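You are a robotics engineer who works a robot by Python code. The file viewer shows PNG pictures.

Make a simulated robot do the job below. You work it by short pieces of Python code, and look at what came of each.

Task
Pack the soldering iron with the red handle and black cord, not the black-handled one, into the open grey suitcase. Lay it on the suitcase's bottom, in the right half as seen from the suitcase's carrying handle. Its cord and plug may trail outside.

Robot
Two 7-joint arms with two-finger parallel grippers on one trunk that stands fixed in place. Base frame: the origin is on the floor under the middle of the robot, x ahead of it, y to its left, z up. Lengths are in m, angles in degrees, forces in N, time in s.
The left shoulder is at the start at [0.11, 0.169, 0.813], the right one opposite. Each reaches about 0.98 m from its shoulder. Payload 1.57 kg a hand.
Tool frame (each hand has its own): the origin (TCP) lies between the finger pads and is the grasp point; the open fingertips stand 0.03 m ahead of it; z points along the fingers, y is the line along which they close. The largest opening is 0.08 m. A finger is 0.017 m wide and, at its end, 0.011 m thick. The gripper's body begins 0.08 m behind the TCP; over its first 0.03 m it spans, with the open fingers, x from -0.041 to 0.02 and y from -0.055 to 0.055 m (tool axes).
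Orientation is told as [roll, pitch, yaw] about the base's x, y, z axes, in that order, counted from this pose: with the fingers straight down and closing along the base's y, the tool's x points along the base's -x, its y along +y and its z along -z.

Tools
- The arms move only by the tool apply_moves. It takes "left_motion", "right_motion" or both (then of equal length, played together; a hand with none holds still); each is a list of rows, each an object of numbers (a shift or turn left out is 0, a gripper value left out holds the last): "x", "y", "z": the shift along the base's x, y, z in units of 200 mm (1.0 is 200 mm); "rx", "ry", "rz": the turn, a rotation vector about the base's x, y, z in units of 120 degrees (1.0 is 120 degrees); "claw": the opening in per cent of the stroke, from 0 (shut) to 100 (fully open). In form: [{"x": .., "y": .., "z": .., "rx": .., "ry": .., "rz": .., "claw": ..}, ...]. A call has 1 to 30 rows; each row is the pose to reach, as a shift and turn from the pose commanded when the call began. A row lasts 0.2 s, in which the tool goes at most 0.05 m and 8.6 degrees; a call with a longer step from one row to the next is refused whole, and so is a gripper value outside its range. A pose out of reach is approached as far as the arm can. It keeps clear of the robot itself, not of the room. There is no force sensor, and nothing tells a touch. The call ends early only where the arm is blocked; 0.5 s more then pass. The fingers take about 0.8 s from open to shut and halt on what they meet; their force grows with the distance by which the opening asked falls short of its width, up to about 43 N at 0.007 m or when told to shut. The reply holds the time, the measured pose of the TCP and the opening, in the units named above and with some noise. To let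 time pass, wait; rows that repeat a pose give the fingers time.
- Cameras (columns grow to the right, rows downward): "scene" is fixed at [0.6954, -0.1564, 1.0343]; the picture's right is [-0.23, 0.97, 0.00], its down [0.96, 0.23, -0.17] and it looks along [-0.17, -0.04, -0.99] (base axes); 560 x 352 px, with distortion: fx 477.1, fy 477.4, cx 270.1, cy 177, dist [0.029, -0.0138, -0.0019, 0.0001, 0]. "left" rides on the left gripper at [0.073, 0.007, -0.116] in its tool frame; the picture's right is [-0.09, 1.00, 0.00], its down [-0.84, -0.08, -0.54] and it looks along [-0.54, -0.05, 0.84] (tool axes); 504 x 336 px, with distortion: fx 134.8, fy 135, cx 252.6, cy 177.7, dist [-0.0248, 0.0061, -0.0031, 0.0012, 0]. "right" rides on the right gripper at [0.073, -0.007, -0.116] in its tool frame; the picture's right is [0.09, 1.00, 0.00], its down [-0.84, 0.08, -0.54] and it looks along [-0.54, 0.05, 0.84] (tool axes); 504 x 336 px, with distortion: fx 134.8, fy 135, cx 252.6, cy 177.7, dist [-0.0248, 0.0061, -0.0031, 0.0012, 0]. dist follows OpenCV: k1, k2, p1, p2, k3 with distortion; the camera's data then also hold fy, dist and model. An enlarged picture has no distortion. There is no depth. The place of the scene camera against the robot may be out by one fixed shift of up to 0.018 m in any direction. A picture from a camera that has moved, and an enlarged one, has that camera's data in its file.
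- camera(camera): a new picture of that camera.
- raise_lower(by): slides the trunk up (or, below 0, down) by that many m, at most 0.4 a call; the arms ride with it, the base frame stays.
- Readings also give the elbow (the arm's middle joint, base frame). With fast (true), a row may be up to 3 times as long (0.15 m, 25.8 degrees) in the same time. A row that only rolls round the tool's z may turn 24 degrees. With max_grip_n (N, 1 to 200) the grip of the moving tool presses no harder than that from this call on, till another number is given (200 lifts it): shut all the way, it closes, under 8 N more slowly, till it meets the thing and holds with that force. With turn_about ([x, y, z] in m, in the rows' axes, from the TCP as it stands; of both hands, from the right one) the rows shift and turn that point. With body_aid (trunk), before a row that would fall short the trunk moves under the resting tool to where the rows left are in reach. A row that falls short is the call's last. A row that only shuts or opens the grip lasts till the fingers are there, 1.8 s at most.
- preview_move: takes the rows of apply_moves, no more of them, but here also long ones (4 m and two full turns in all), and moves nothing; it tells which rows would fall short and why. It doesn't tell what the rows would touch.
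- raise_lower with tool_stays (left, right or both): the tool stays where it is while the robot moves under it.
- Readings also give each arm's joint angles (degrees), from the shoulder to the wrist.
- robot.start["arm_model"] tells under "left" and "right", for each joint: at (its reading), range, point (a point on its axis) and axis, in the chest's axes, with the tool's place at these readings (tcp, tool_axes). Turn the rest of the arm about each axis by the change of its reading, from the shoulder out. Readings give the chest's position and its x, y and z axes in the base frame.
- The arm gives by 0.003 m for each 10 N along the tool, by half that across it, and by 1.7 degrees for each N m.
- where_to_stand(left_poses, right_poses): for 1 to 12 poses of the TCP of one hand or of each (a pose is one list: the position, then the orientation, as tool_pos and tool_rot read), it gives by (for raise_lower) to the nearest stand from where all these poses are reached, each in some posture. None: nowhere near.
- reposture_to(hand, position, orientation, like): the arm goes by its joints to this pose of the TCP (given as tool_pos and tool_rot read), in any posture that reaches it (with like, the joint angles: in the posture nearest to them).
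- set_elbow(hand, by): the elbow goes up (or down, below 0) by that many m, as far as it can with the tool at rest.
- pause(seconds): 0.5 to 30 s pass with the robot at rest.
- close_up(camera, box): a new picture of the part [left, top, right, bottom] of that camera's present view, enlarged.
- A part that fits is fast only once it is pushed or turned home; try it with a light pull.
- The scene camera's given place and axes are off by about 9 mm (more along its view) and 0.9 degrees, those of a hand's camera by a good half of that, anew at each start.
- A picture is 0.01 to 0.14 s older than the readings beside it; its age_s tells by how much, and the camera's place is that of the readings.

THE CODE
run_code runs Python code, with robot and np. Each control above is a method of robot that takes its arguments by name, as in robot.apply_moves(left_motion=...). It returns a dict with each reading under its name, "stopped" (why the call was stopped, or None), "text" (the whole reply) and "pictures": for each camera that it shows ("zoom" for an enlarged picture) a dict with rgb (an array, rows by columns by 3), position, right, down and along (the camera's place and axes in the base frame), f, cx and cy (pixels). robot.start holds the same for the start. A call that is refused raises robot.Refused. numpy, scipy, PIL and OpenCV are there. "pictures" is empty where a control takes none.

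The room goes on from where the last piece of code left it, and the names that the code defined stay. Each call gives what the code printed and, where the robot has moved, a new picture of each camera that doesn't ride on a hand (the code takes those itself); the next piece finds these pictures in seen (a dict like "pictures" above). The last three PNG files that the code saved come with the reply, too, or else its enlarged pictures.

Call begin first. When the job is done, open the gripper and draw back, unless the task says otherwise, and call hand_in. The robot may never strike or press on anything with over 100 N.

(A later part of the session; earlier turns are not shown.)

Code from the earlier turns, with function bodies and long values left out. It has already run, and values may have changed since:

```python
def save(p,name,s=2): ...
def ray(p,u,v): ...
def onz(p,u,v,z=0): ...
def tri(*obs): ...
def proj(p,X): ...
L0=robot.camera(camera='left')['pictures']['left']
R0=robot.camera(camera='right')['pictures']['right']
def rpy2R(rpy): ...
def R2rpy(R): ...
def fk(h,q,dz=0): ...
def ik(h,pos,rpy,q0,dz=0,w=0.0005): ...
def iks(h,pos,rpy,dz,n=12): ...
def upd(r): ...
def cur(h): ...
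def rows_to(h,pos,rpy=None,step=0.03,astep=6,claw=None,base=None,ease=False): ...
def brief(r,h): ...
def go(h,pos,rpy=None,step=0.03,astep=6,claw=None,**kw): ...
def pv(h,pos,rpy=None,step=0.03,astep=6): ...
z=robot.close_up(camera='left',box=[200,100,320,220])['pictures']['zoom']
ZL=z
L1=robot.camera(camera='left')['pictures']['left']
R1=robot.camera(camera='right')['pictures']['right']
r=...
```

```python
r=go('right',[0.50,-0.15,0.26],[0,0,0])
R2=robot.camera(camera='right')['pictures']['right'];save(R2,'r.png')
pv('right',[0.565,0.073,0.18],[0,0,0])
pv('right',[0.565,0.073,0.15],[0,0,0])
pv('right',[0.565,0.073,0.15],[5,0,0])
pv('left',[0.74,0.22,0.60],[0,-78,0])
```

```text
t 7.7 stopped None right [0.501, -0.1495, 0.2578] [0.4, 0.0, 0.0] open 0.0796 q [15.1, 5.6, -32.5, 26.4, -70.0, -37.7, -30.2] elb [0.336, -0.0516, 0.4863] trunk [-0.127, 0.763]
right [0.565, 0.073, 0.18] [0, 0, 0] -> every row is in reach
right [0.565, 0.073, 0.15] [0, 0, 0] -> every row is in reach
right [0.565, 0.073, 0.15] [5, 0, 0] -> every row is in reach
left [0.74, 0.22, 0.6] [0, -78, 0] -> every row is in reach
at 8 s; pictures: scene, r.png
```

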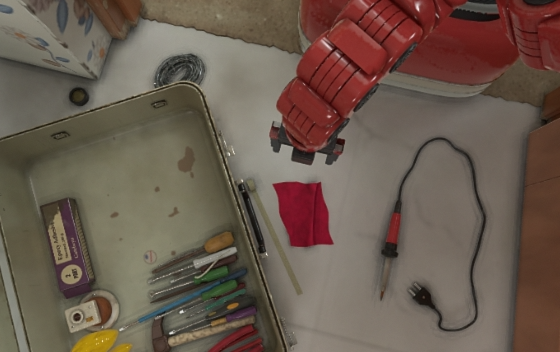

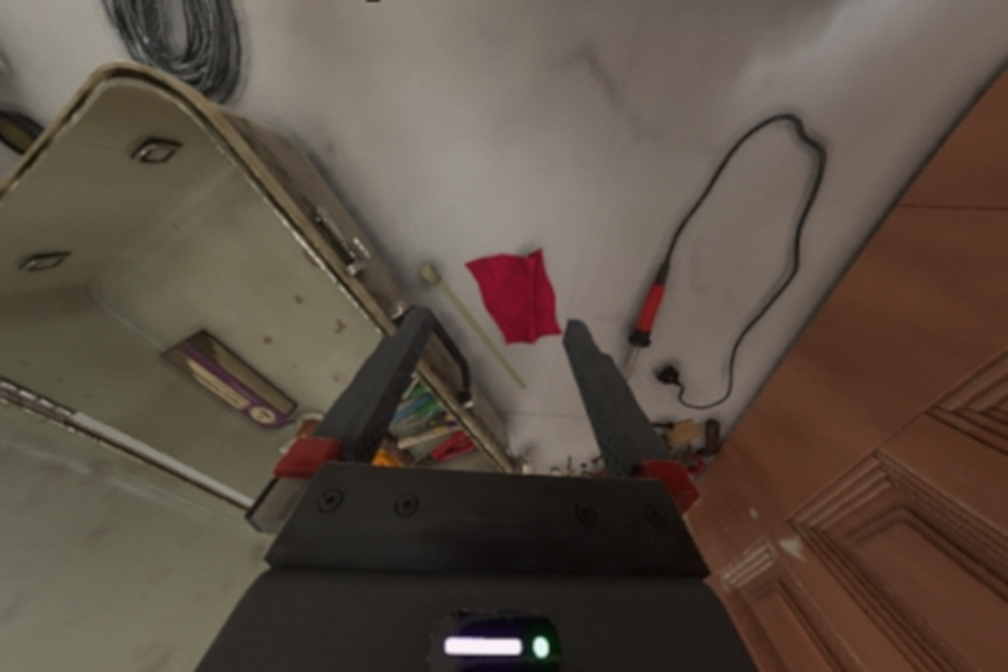

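```python
r=robot.set_elbow(hand='left',by=-0.035);upd(r);brief(r,'left')
pv('right',[0.565,0.073,0.19],[0,0,0])
```

```text
t 8.7 stopped None left [0.7223, 0.1885, 0.5501] [-0.2, -69.9, 0.3] open 0.0799 q [7.9, 9.6, -19.2, 31.6, -21.8, -27.6, -25.7] elb [0.3718, 0.1058, 0.4997] trunk [-0.127, 0.763]
right [0.565, 0.073, 0.19] [0, 0, 0] -> every row is in reach
at 9 s; pictures: scene
```

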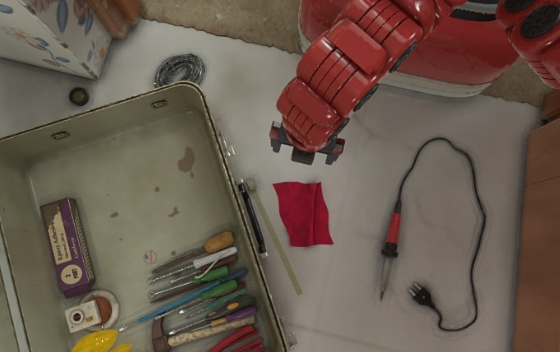

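```python
r=robot.set_elbow(hand='left',by=-0.02);upd(r);brief(r,'left')
r=go('right',[0.562,0.073,0.19],[0,0,0])
R3=robot.camera(camera='right')['pictures']['right'];save(R3,'r.png')
```

```text
t 9.8 stopped None left [0.7213, 0.1882, 0.5499] [-0.1, -69.8, 0.2] open 0.0799 q [5.1, 9.6, -9.2, 31.9, -9.3, -28.8, -13.3] elb [0.3776, 0.1453, 0.4802] trunk [-0.127, 0.763]
t 12.1 stopped None right [0.56, 0.0714, 0.1915] [-0.2, 0.3, 0.0] open 0.0796 q [13.3, 15.8, -26.4, 6.8, -32.5, -29.6, 31.7] elb [0.4017, -0.029, 0.4872] trunk [-0.127, 0.763]
at 12 s; pictures: scene, r.png
```

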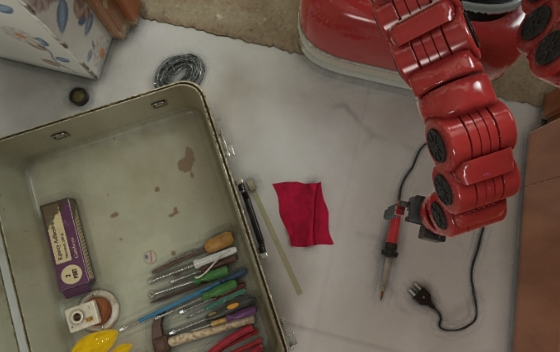

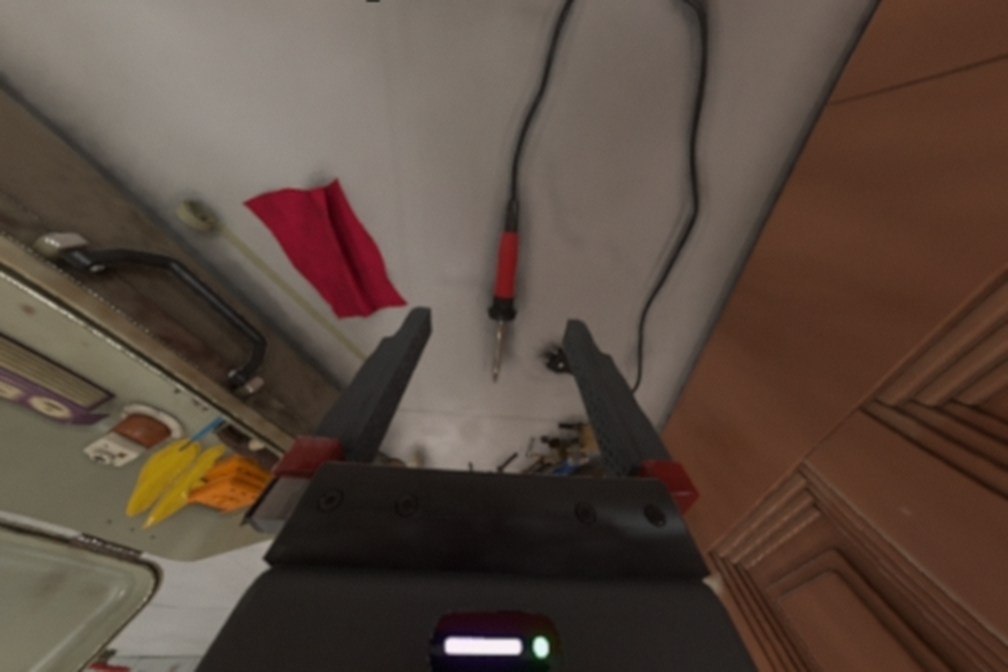

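```python
Z3=robot.close_up(camera='right',box=[200,85,310,200])['pictures']['zoom'];save(Z3,'z3.png',2)
r=robot.raise_lower(by=-0.11);upd(r);brief(r,'right')
R4=robot.camera(camera='right')['pictures']['right'];save(R4,'r.png')
Z4=robot.close_up(camera='right',box=[180,70,330,220])['pictures']['zoom'];save(Z4,'z4.png',2)
print(Z3['rgb'].shape,Z4['rgb'].shape)
```

```text
t 14.2 stopped None right [0.5614, 0.0713, 0.0827] [-0.1, 0.2, 0.0] open 0.0796 q [13.0, 15.6, -26.2, 7.1, -32.7, -29.6, 31.3] elb [0.4013, -0.029, 0.3764] trunk [-0.017, 0.873]
(332, 504, 3) (332, 504, 3)
at 14 s; pictures: scene, z3.png, r.png, z4.png
```

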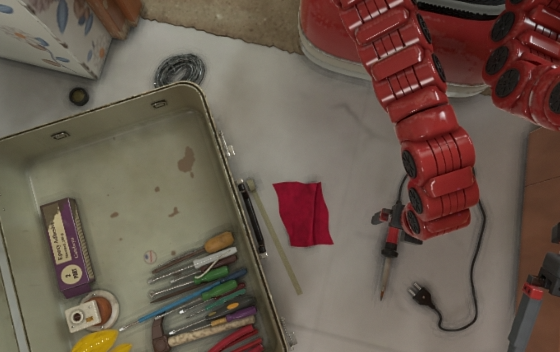

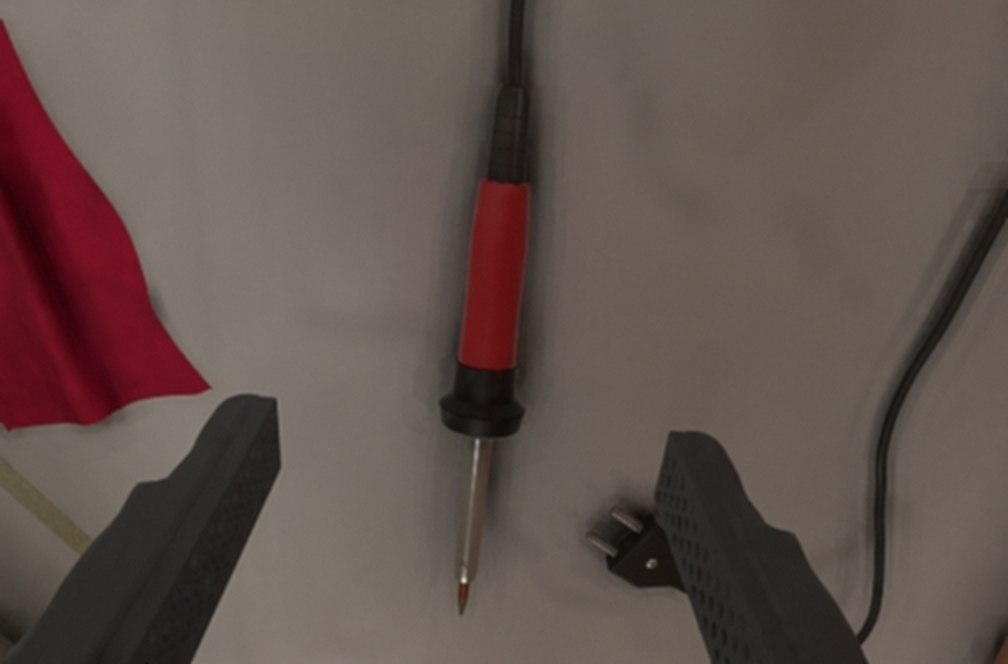

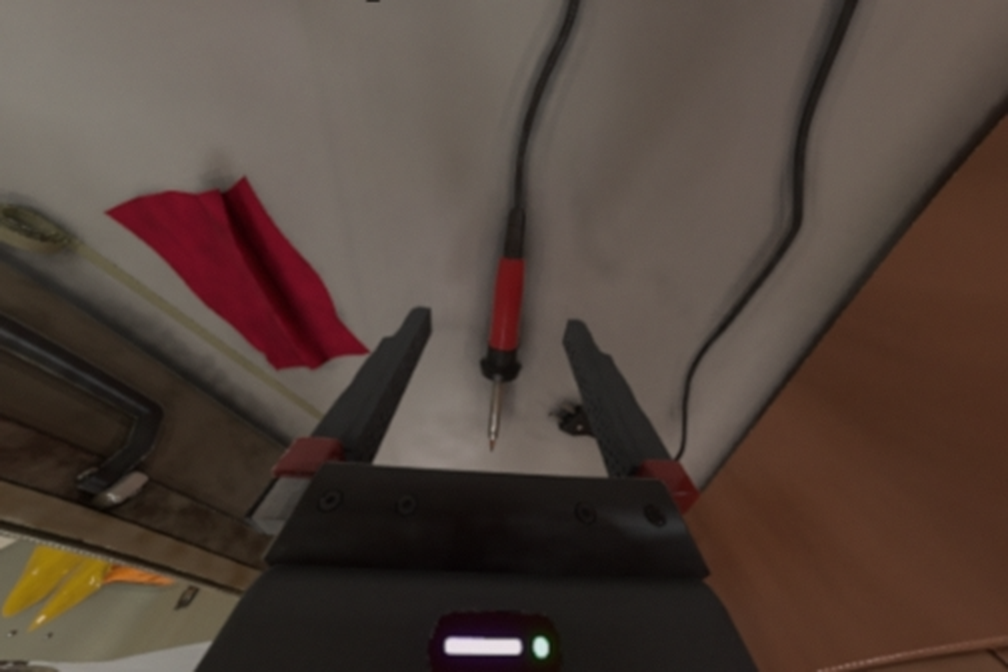

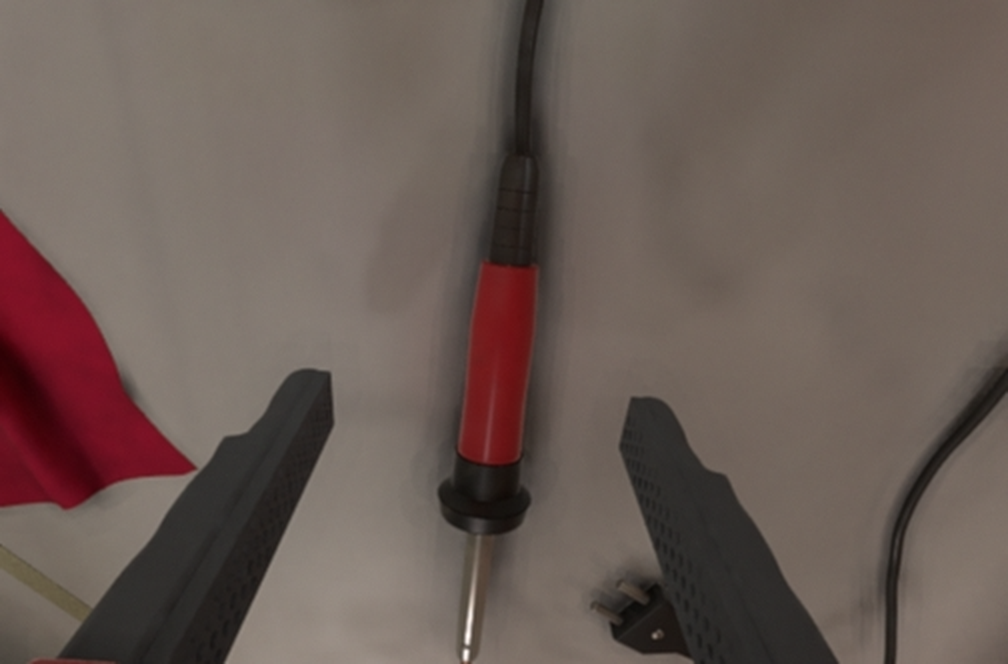

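```python
for n,l,a,b in [('rear',(433,124),(512,86),(520,155)),('redback',(441,198),(505,183),(510,265)),('redfront',(453,343),(487,366),(490,459)),('collar',(456,378),(482,412),(484,503))]:
    o=[(ZL,l[0]/2,l[1]/2),(Z3,a[0]/2,a[1]/2),(Z4,b[0]/2,b[1]/2)]
    print(n,tri(*o),onz(*o[1],0.012),onz(*o[2],0.012))
print('tip',tri((ZL,472/2,541/2),(Z3,461/2,615/2),(R4,492/2,451/2),(R0,733/2,387/2)))
print('cloth corner',tri((R4,108/2,212/2),(R3,246/2,203/2),(R2,467/2,264/2),(R0,625/2,277/2)))
print('cloth corner2',tri((R4,246/2,177/2),(R3,338/2,179/2),(R2,541/2,249/2),(R0,693/2,265/2)))
print('width',onz(Z4,469/2,360/2,0.012),onz(Z4,530/2,365/2,0.012),'collar',onz(Z4,438/2,498/2,0.015),onz(Z4,531/2,504/2,0.015))
p,R=cur('right')
for s in [-1,1]:
    for dx in [-0.0085,0.0085]:
        print(s,dx,2*proj(Z4,p+R@[dx,s*0.04,0.03]))
zt=p[2]-0.03
print('tips',onz(Z4,330/2,372/2,zt),onz(Z4,333/2,424/2,zt),onz(Z4,631/2,398/2,zt),onz(Z4,620/2,447/2,zt),p)
pv('right',[0.57,0.073,0.034],[0,0,0],step=0.01)
```

```text
rear (array([ 0.5045,  0.0721, -0.0413]), [0.0010962479339628416, 0.00044438954688187296, 0.0015201446383817647]) [0.5018 0.0707 0.012 ] [0.502  0.0708 0.012 ]
redback (array([ 0.5373,  0.0725, -0.0253]), [0.0020421253035328036, 0.0007214757233178355, 0.0027598858501583783]) [0.5313 0.0714 0.012 ] [0.5316 0.0712 0.012 ]
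redfront (array([0.5963, 0.0716, 0.0167]), [0.0022898116617354096, 0.0007613068914477751, 0.0016578401726834121]) [0.5985 0.0711 0.012 ] [0.601  0.0714 0.012 ]
collar (array([0.6149, 0.0711, 0.0182]), [0.0022228115283420974, 0.000799091615855519, 0.0014530288809550857]) [0.6183 0.0708 0.012 ] [0.6209 0.0708 0.012 ]
tip (array([0.7144, 0.0702, 0.0221]), [0.0024375669483694823, 0.0020477907665229314, 0.001738555249794432, 0.005837789039159267])
cloth corner (array([ 0.5288, -0.2006, -0.0023]), [0.0022150977307874606, 0.0008063115836486467, 0.0021033731916277293, 0.0021783760648359856])
cloth corner2 (array([ 0.5003, -0.1016, -0.0041]), [0.0010035905365921563, 0.0006351618666343364, 0.0007108078384243578, 0.0008429784820216053])
width [0.5633 0.061  0.012 ] [0.5631 0.0814 0.012 ] collar [0.6182 0.0532 0.015 ] [0.6176 0.0886 0.015 ]
-1 -0.0085 [[355.1257 427.3935]]
-1 0.0085 [[352.9253 370.4577]]
1 -0.0085 [[637.8406 450.8309]]
1 0.0085 [[652.0487 396.6733]]
tips [0.5539 0.0252 0.0527] [0.5693 0.0252 0.0527] [0.5537 0.1057 0.0527] [0.569  0.1059 0.0527] [0.5614 0.0713 0.0827]
right [0.57, 0.073, 0.034] [0, 0, 0] -> every row is in reach
at 14 s; pictures: scene
```

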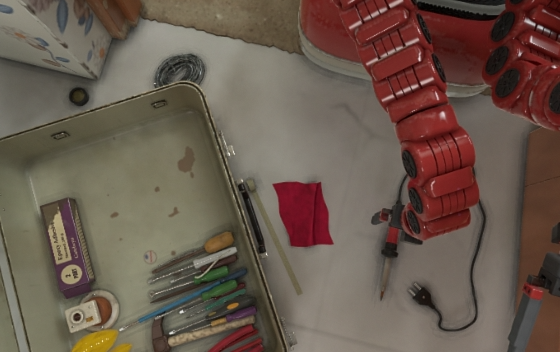

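```python
r=go('right',[0.572,0.077,0.052],[0,0,0],step=0.008,claw=60)
r=robot.pause(seconds=0.5);upd(r);brief(r,'right')
Z5=robot.close_up(camera='right',box=[190,100,320,220])['pictures']['zoom'];save(Z5,'z5.png',2)
z=robot.close_up(camera='scene',box=[340,180,470,310])['pictures']['zoom'];save(z,'z1.png',2)
```

```text
t 15.7 stopped None right [0.5723, 0.0757, 0.051] [-0.2, 0.2, 0.0] open 0.0479 q [3.6, 19.1, -19.3, 3.0, -20.1, -25.5, 35.1] elb [0.4305, -0.0267, 0.3742] trunk [-0.017, 0.873]
t 16.2 stopped None right [0.5724, 0.0757, 0.0507] [-0.1, 0.0, -0.1] open 0.0479 q [3.7, 19.0, -19.3, 3.1, -20.2, -25.5, 35.1] elb [0.4272, -0.0258, 0.3771] trunk [-0.017, 0.873]
at 16 s; pictures: scene, z5.png, z1.png
```

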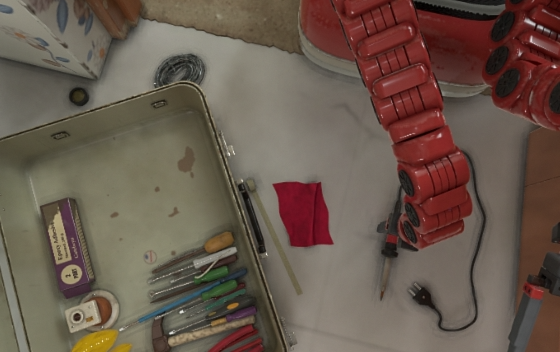

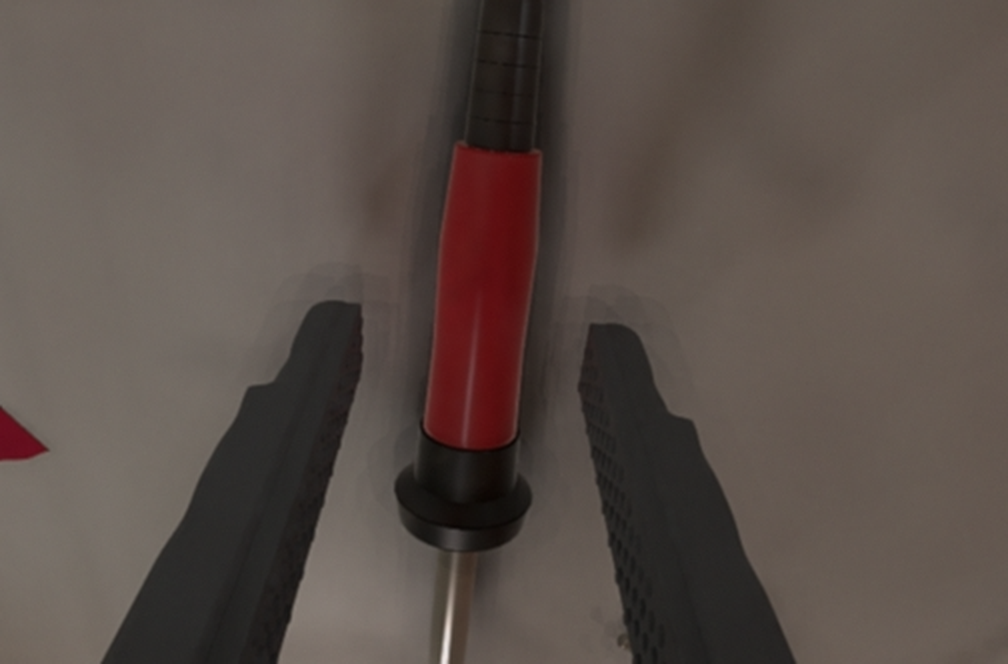

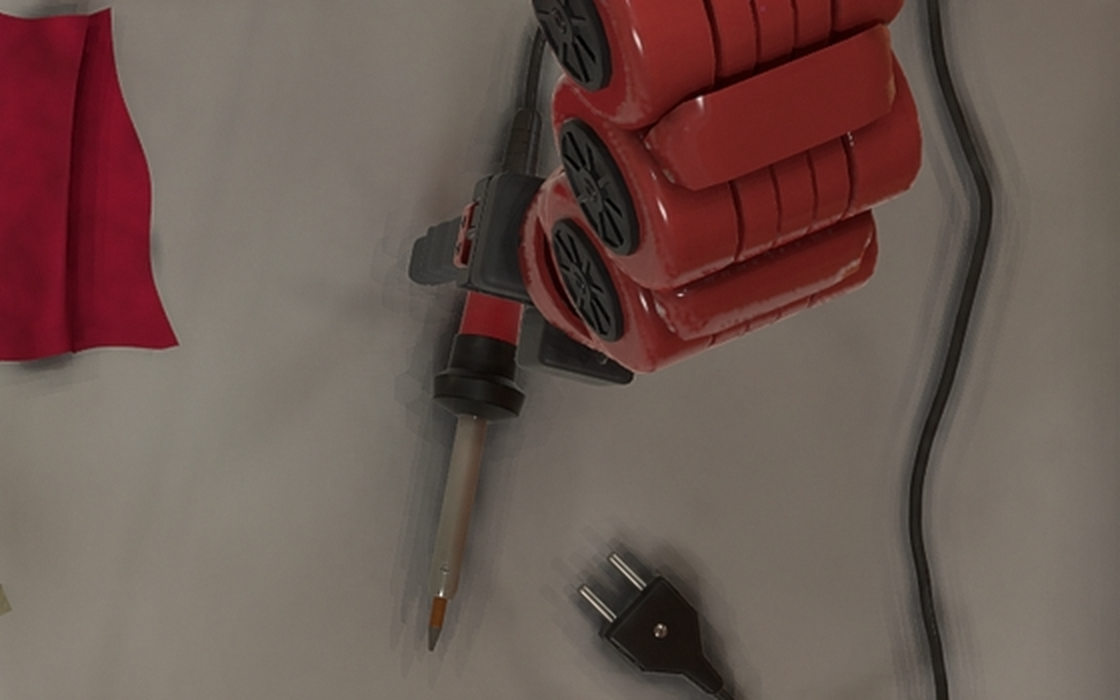

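```python
r=go('right',[0.572,0.0768,0.0345],[0,0,0],step=0.005)
r=robot.pause(seconds=0.5);upd(r);brief(r,'right')
Z6=robot.close_up(camera='right',box=[190,110,320,230])['pictures']['zoom'];save(Z6,'z5.png',2)
r=robot.apply_moves(right_motion=[dict(claw=40),dict(claw=30),dict(claw=20),dict(claw=0),dict(claw=0),dict(claw=0)],max_grip_n=35);upd(r);brief(r,'right')
r=robot.pause(seconds=0.6);upd(r);brief(r,'right')
Z7=robot.close_up(camera='right',box=[190,110,320,230])['pictures']['zoom'];save(Z7,'z6.png',2)
```

```text
t 17.5 stopped None right [0.5704, 0.0761, 0.036] [-0.2, 0.1, -0.1] open 0.0479 q [-1.3, 19.8, -16.2, 1.9, -16.6, -24.0, 35.3] elb [0.4321, -0.023, 0.3734] trunk [-0.017, 0.873]
t 18.0 stopped None right [0.5707, 0.076, 0.0359] [-0.1, 0.0, -0.1] open 0.0479 q [-1.4, 19.8, -16.2, 1.9, -16.5, -24.0, 35.2] elb [0.4337, -0.0218, 0.3704] trunk [-0.017, 0.873]
t 21.0 stopped None right [0.5709, 0.0763, 0.0355] [0.1, -0.1, 0.0] open 0.0194 q [-1.2, 19.7, -16.2, 1.9, -16.5, -23.9, 35.1] elb [0.4339, -0.0261, 0.372] trunk [-0.017, 0.873]
t 21.6 stopped None right [0.5719, 0.0772, 0.0356] [0.1, -0.1, 0.0] open 0.0194 q [-1.3, 19.7, -16.2, 1.9, -16.4, -23.9, 35.1] elb [0.4339, -0.0261, 0.372] trunk [-0.017, 0.873]
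at 22 s; pictures: scene, z5.png, z6.png
```

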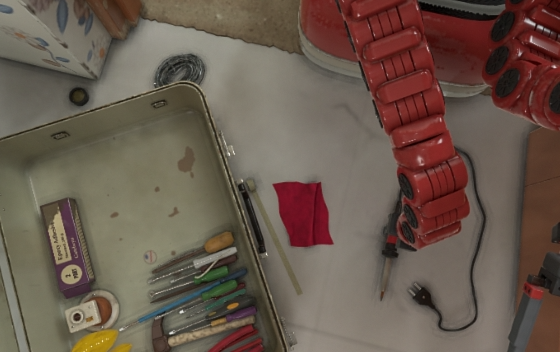

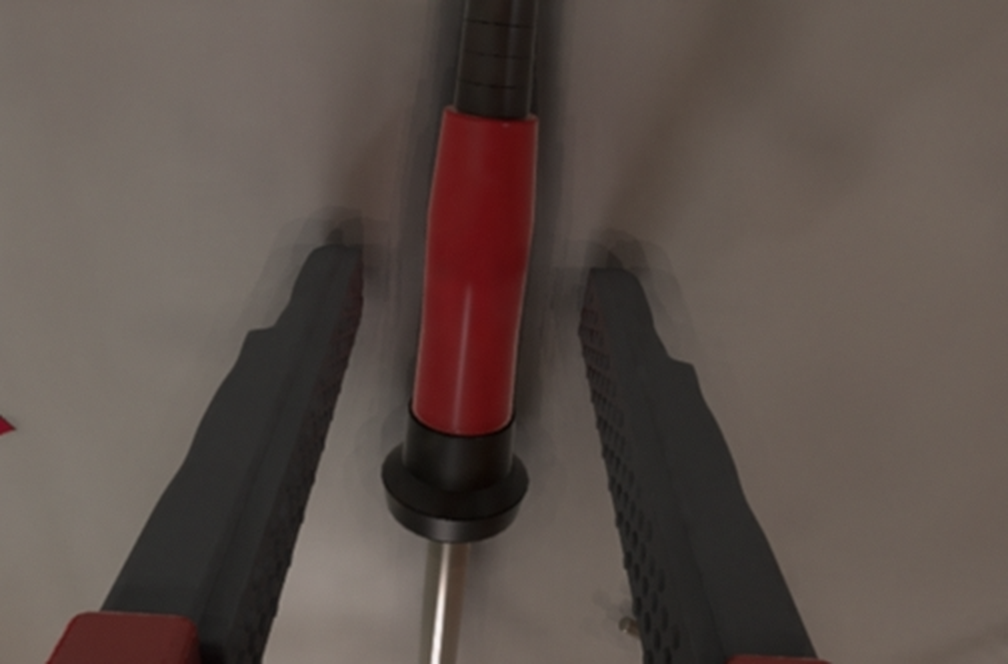

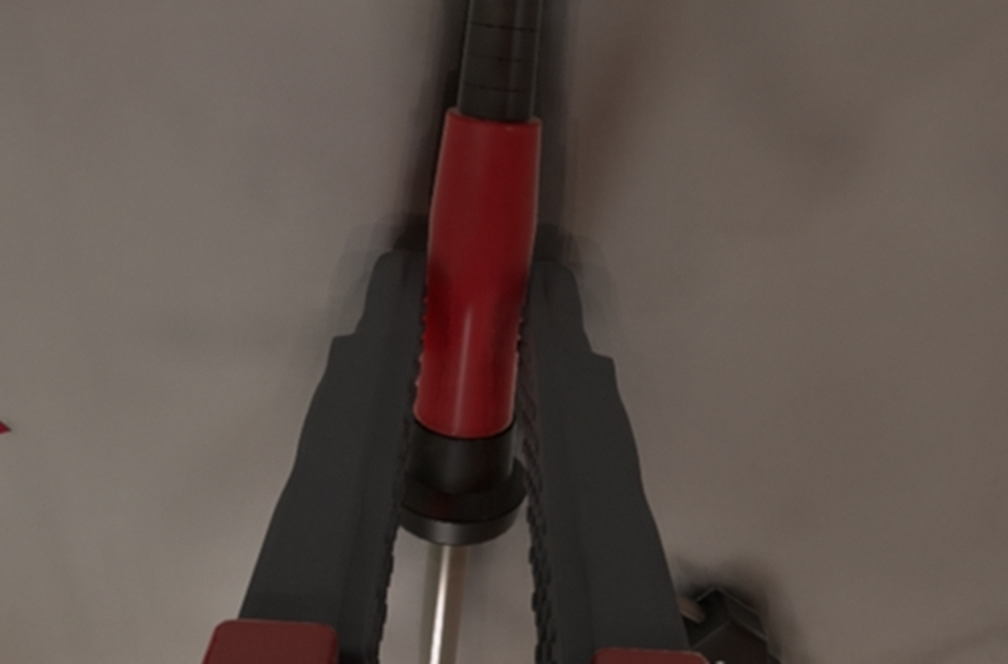

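```python
r=go('right',[0.56,0.077,0.085],[0,0,0],step=0.01)
Z8=robot.close_up(camera='right',box=[190,110,320,230])['pictures']['zoom'];save(Z8,'z6.png',2)
R5=robot.camera(camera='right')['pictures']['right'];save(R5,'r.png')
```

```text
t 23.4 stopped None right [0.5602, 0.0774, 0.0835] [0.1, -0.1, 0.0] open 0.0194 q [15.3, 16.5, -27.6, 5.4, -32.0, -28.7, 34.6] elb [0.4093, -0.0309, 0.3848] trunk [-0.017, 0.873]
at 23 s; pictures: scene, z6.png, r.png
```

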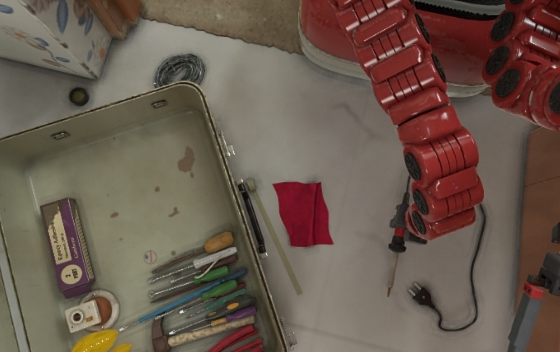

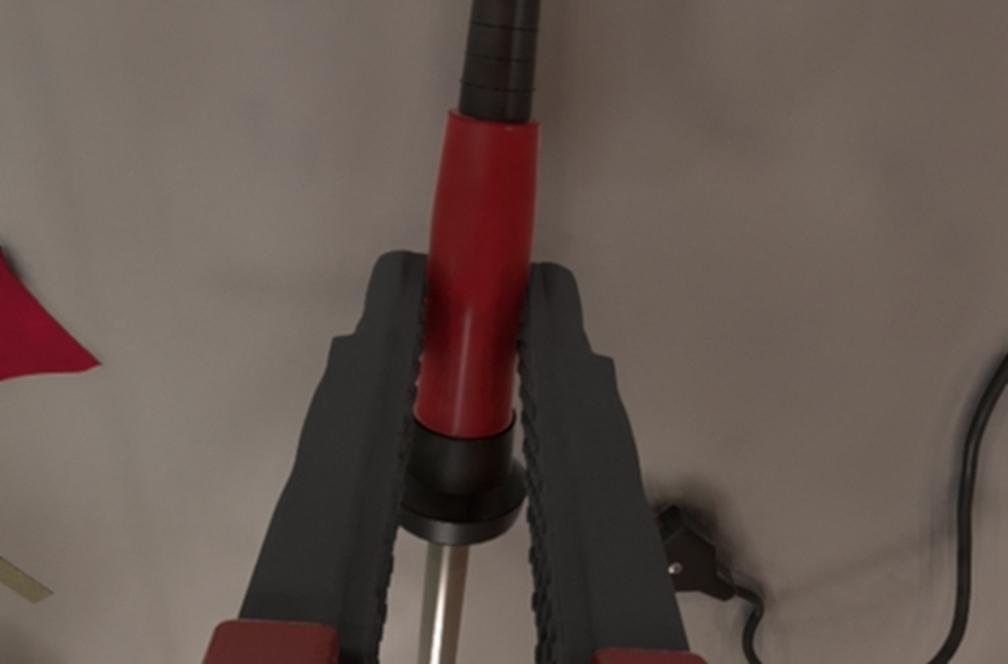

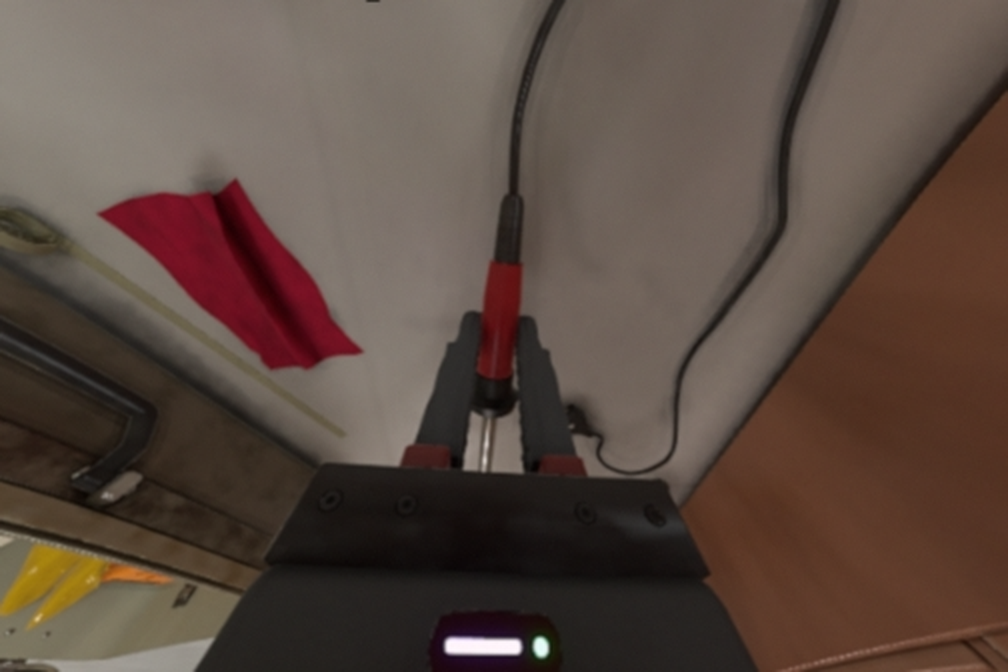

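```python
r=robot.raise_lower(by=0.14);upd(r);brief(r,'right')
pv('right',[0.48,0.05,0.25],[0,0,0])
r=robot.raise_lower(by=0.12);upd(r);brief(r,'right')
R6=robot.camera(camera='right')['pictures']['right'];save(R6,'r.png')
L2=robot.camera(camera='left')['pictures']['left'];save(L2,'l.png')
```

```text
t 25.5 stopped None right [0.5602, 0.0782, 0.2231] [0.1, -0.1, 0.0] open 0.0194 q [15.5, 16.8, -27.5, 5.0, -31.4, -28.5, 35.0] elb [0.4117, -0.0302, 0.5239] trunk [-0.157, 0.733]
right [0.48, 0.05, 0.25] [0, 0, 0] -> every row is in reach
t 27.6 stopped None right [0.5606, 0.0794, 0.343] [0.1, -0.1, 0.0] open 0.0194 q [15.5, 16.8, -27.5, 5.0, -31.2, -28.4, 35.1] elb [0.4101, -0.0317, 0.6453] trunk [-0.277, 0.613]
at 28 s; pictures: scene, r.png, l.png
```

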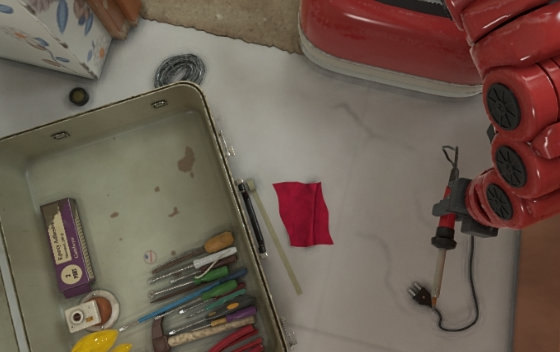

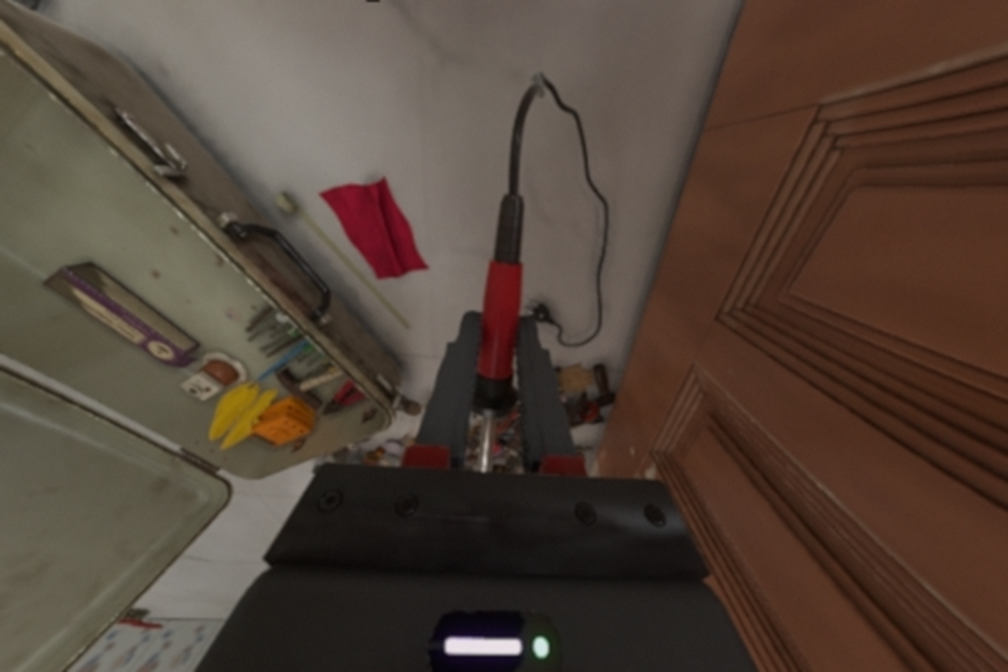

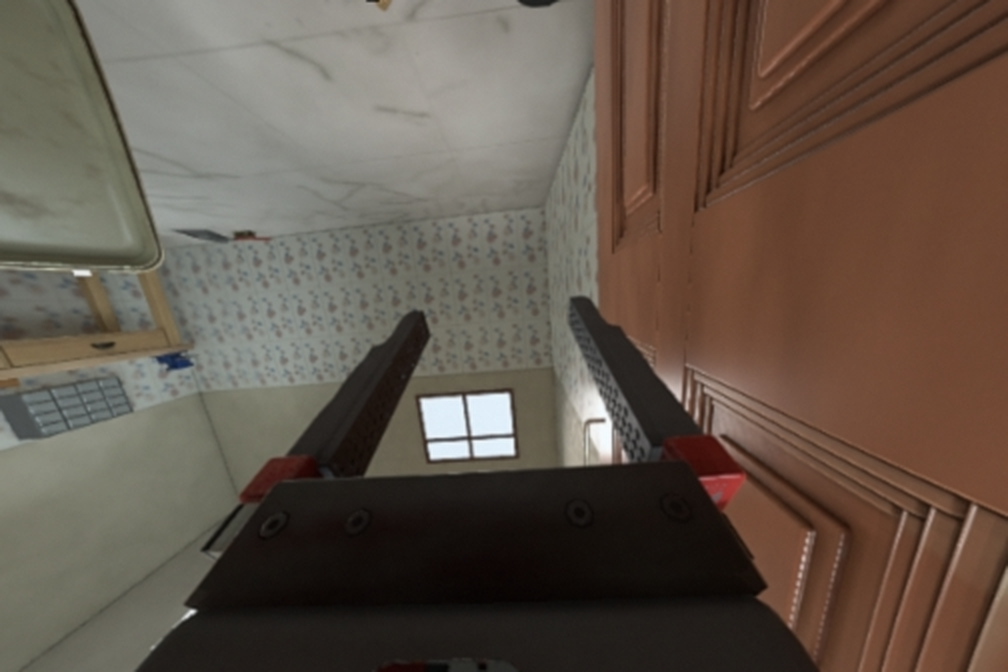

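```python
pv('right',[0.46,0.03,0.35],[0,0,0],step=0.015)
r=go('right',[0.46,0.03,0.35],[0,0,0],step=0.015)
pv('right',[0.45,-0.15,0.35],[0,0,0],step=0.015)
r=go('right',[0.45,-0.15,0.35],[0,0,0],step=0.015)
R7=robot.camera(camera='right')['pictures']['right'];save(R7,'r.png')
S=robot.camera(camera='scene')['pictures']['scene'];save(S,'s.png')
```

```text
right [0.46, 0.03, 0.35] [0, 0, 0] -> every row is in reach
t 30.5 stopped None right [0.4614, 0.0289, 0.3523] [-0.1, 0.1, 0.1] open 0.0194 q [-4.3, 4.5, -30.1, 23.1, -60.7, -35.0, 2.0] elb [0.2712, 0.0229, 0.6027] trunk [-0.277, 0.613]
right [0.45, -0.15, 0.35] [0, 0, 0] -> every row is in reach
t 33.3 stopped None right [0.448, -0.1504, 0.3493] [0.0, 0.0, 0.2] open 0.0194 q [10.4, 1.5, -30.4, 28.7, -65.1, -35.4, -33.0] elb [0.288, -0.0455, 0.597] trunk [-0.277, 0.613]
at 33 s; pictures: scene, r.png, s.png
```

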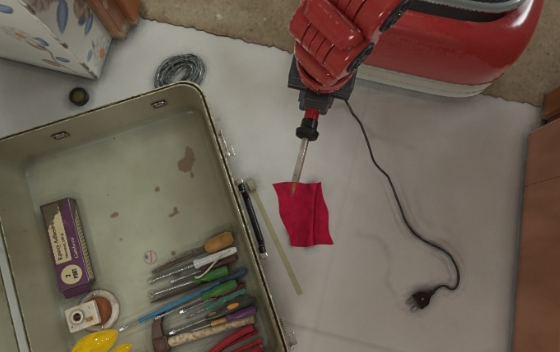

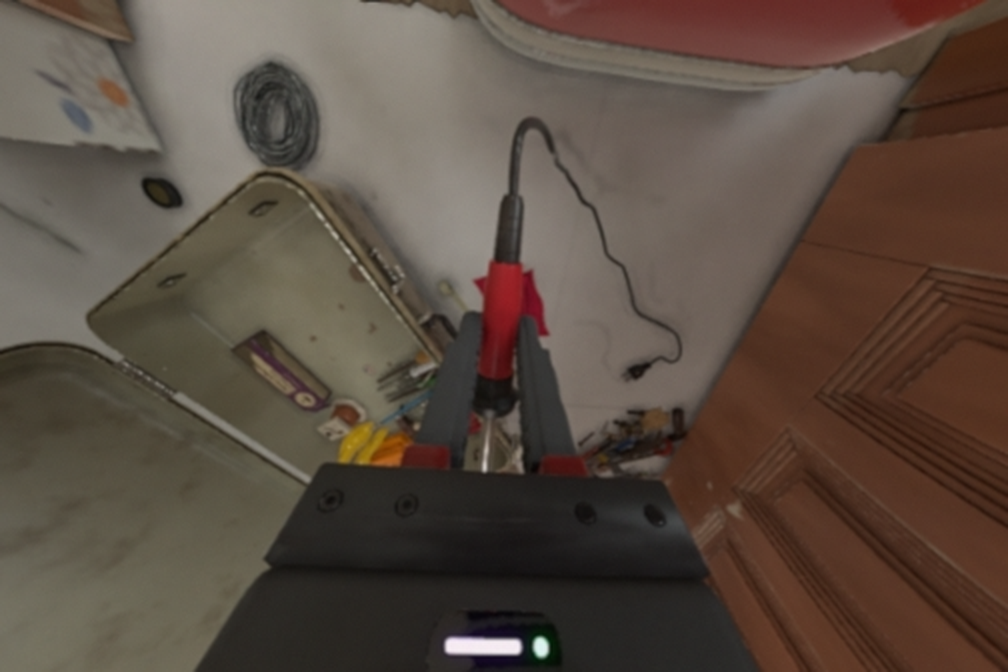

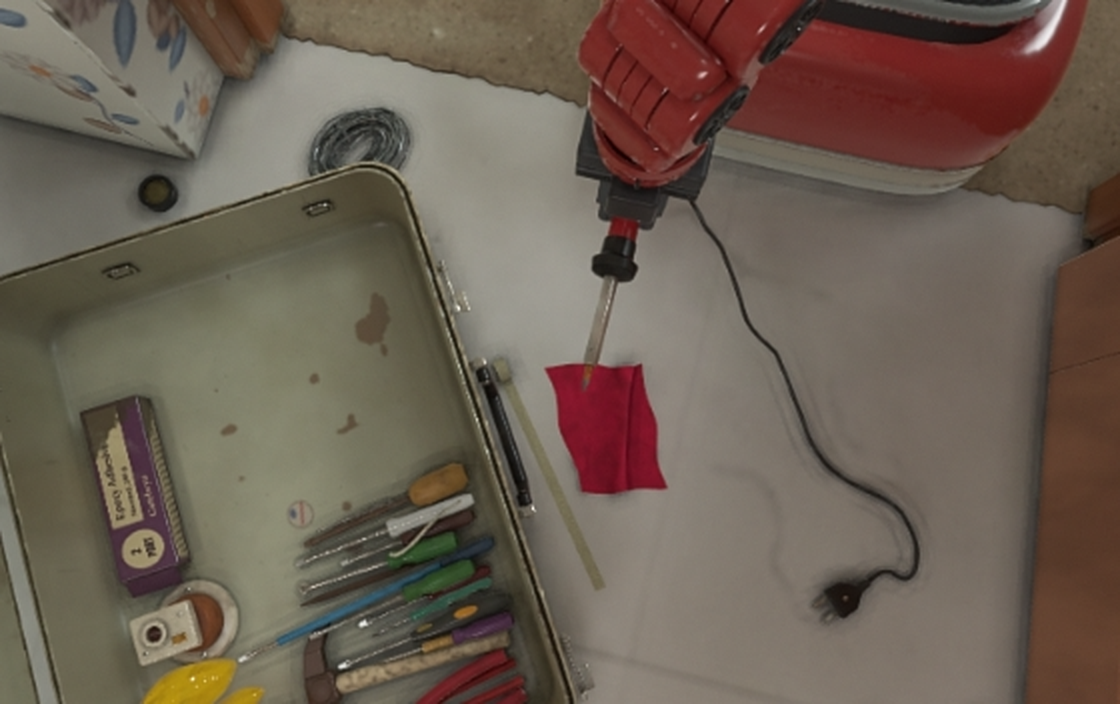

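```python
r=go('right',[0.45,-0.08,0.35],[0,0,0],step=0.015)
r=robot.raise_lower(by=0.10);upd(r);brief(r,'right')
r=robot.raise_lower(by=0.10);upd(r);brief(r,'right')
R8=robot.camera(camera='right')['pictures']['right'];save(R8,'r.png')
L2=robot.camera(camera='left')['pictures']['left'];save(L2,'l.png')
```

```text
t 34.8 stopped None right [0.4495, -0.08, 0.3505] [0.2, 0.2, -0.2] open 0.0194 q [2.2, 2.0, -31.1, 27.5, -65.5, -35.1, -20.0] elb [0.2694, -0.0133, 0.6004] trunk [-0.277, 0.613]
t 37.0 stopped None right [0.45, -0.0791, 0.4514] [0.1, 0.1, -0.2] open 0.0194 q [2.1, 2.0, -31.2, 27.5, -65.6, -35.0, -20.0] elb [0.2689, -0.0101, 0.7015] trunk [-0.377, 0.513]
t 39.0 stopped None right [0.4505, -0.0794, 0.5498] [0.1, 0.1, -0.2] open 0.0194 q [2.5, 2.0, -31.2, 27.3, -65.5, -35.0, -19.8] elb [0.2705, -0.0118, 0.798] trunk [-0.477, 0.413]
at 39 s; pictures: scene, r.png, l.png
```

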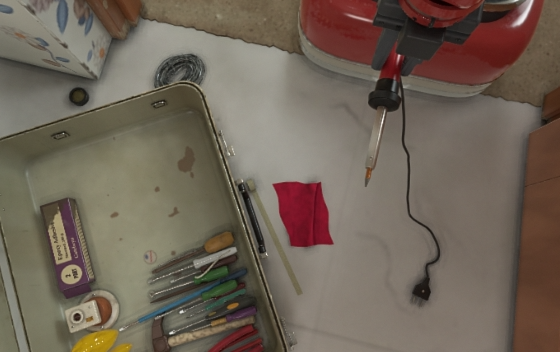

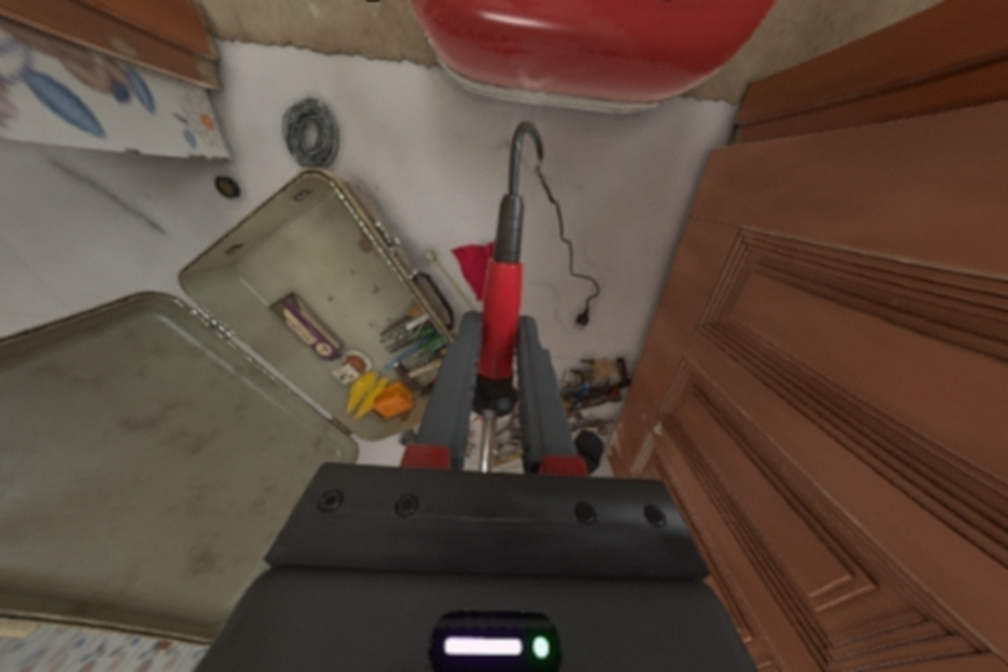

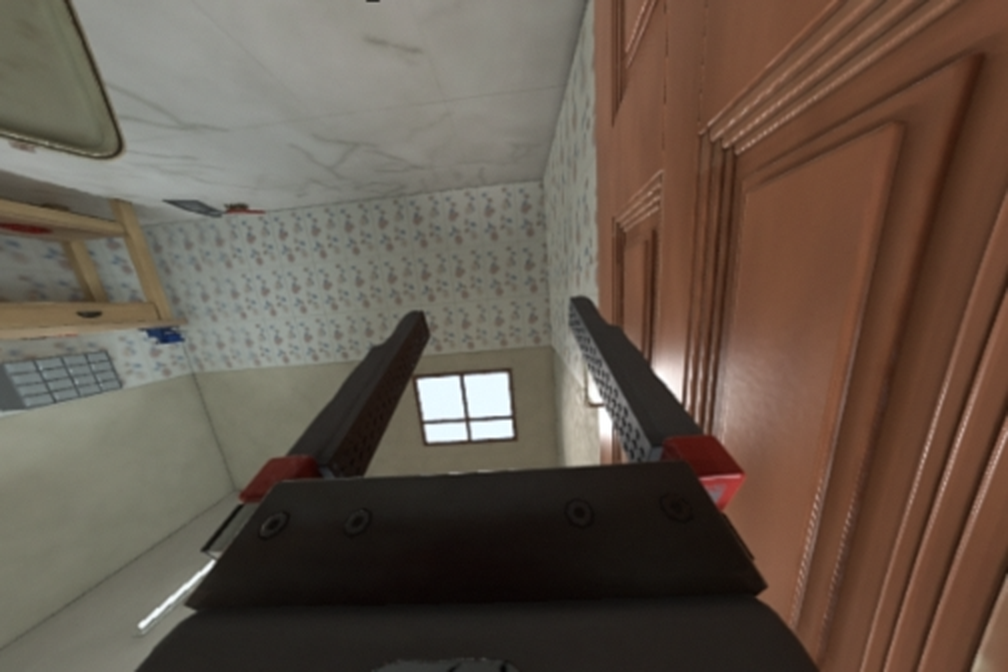

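```python
r=robot.raise_lower(by=0.08);upd(r);brief(r,'right')
r=robot.raise_lower(by=0.07);upd(r);brief(r,'right')
R8=robot.camera(camera='right')['pictures']['right'];save(R8,'r.png')
Z8=robot.close_up(camera='right',box=[190,40,340,230])['pictures']['zoom'];save(Z8,'z6.png',2)
```

```text
t 40.7 stopped None right [0.4493, -0.0788, 0.6301] [0.1, 0.1, -0.2] open 0.0194 q [2.4, 2.0, -31.2, 27.3, -65.5, -34.9, -19.8] elb [0.2728, -0.0152, 0.8834] trunk [-0.557, 0.333]
t 42.5 stopped None right [0.449, -0.0773, 0.6999] [0.2, 0.1, -0.2] open 0.0194 q [2.6, 2.0, -31.3, 27.3, -65.6, -34.9, -19.8] elb [0.2718, -0.0126, 0.9517] trunk [-0.627, 0.263]
at 44 s; pictures: scene, r.png, z6.png
```

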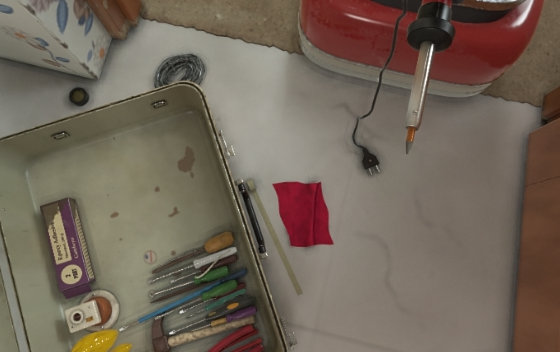

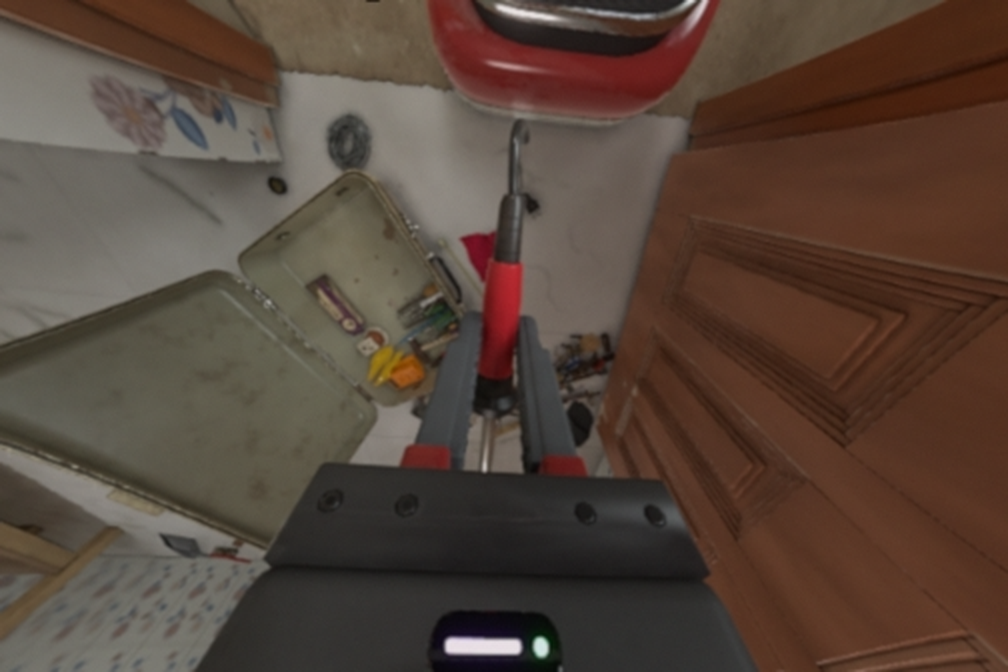

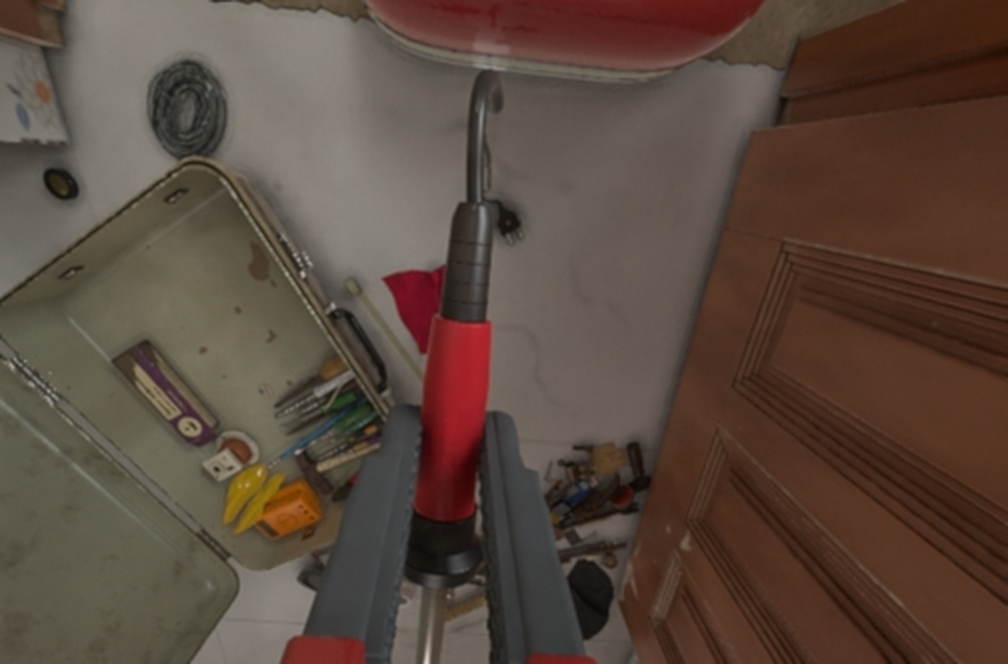

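```python
C0=np.array([0.370,-0.394]);es=np.array([0.847,0.531]);et=np.array([0.531,-0.847])
def st2xy(s,t): return C0+s*es+t*et
def xy2st(p): d=np.array(p[:2])-C0; return np.array([d@es,d@et])
for s,t in [(0.125,0.15),(0.14,0.165)]:
    P=[*map(float,st2xy(s,t)),0.036,0,0,-35];print(P,robot.where_to_stand(right_poses=[P])['text'])
r=robot.raise_lower(by=-0.08);upd(r);brief(r,'right')
z=cur('right')[0][2]
pv('right',[0.45,-0.25,z],[0,0,-15],step=0.015)
r=go('right',[0.45,-0.25,z],[0,0,-15],step=0.015)
r=robot.raise_lower(by=-0.11);upd(r);brief(r,'right')
R9=robot.camera(camera='right')['pictures']['right'];save(R9,'r.png')
```

```text
[0.555525, -0.454675, 0.036, 0, 0, -35] by: -0.6
[0.576195, -0.459415, 0.036, 0, 0, -35] by: None
t 45.4 stopped None right [0.4492, -0.0787, 0.6205] [0.1, 0.1, -0.2] open 0.0194 q [2.4, 2.0, -31.2, 27.3, -65.5, -34.9, -19.8] elb [0.269, -0.0139, 0.8707] trunk [-0.547, 0.343]
right [0.45, -0.25, np.float64(0.6205)] [0, 0, -15] -> every row is in reach
t 49.1 stopped None right [0.4508, -0.2515, 0.6214] [-0.2, -0.2, -14.8] open 0.0194 q [28.0, 2.2, -29.3, 27.8, -62.7, -35.7, -32.2] elb [0.3222, -0.1062, 0.8645] trunk [-0.547, 0.343]
t 51.3 stopped None right [0.4496, -0.2502, 0.5132] [-0.2, -0.2, -14.8] open 0.0194 q [28.3, 2.1, -30.0, 27.8, -64.1, -35.5, -32.7] elb [0.3203, -0.1065, 0.7574] trunk [-0.437, 0.453]
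at 52 s; pictures: scene, r.png
```

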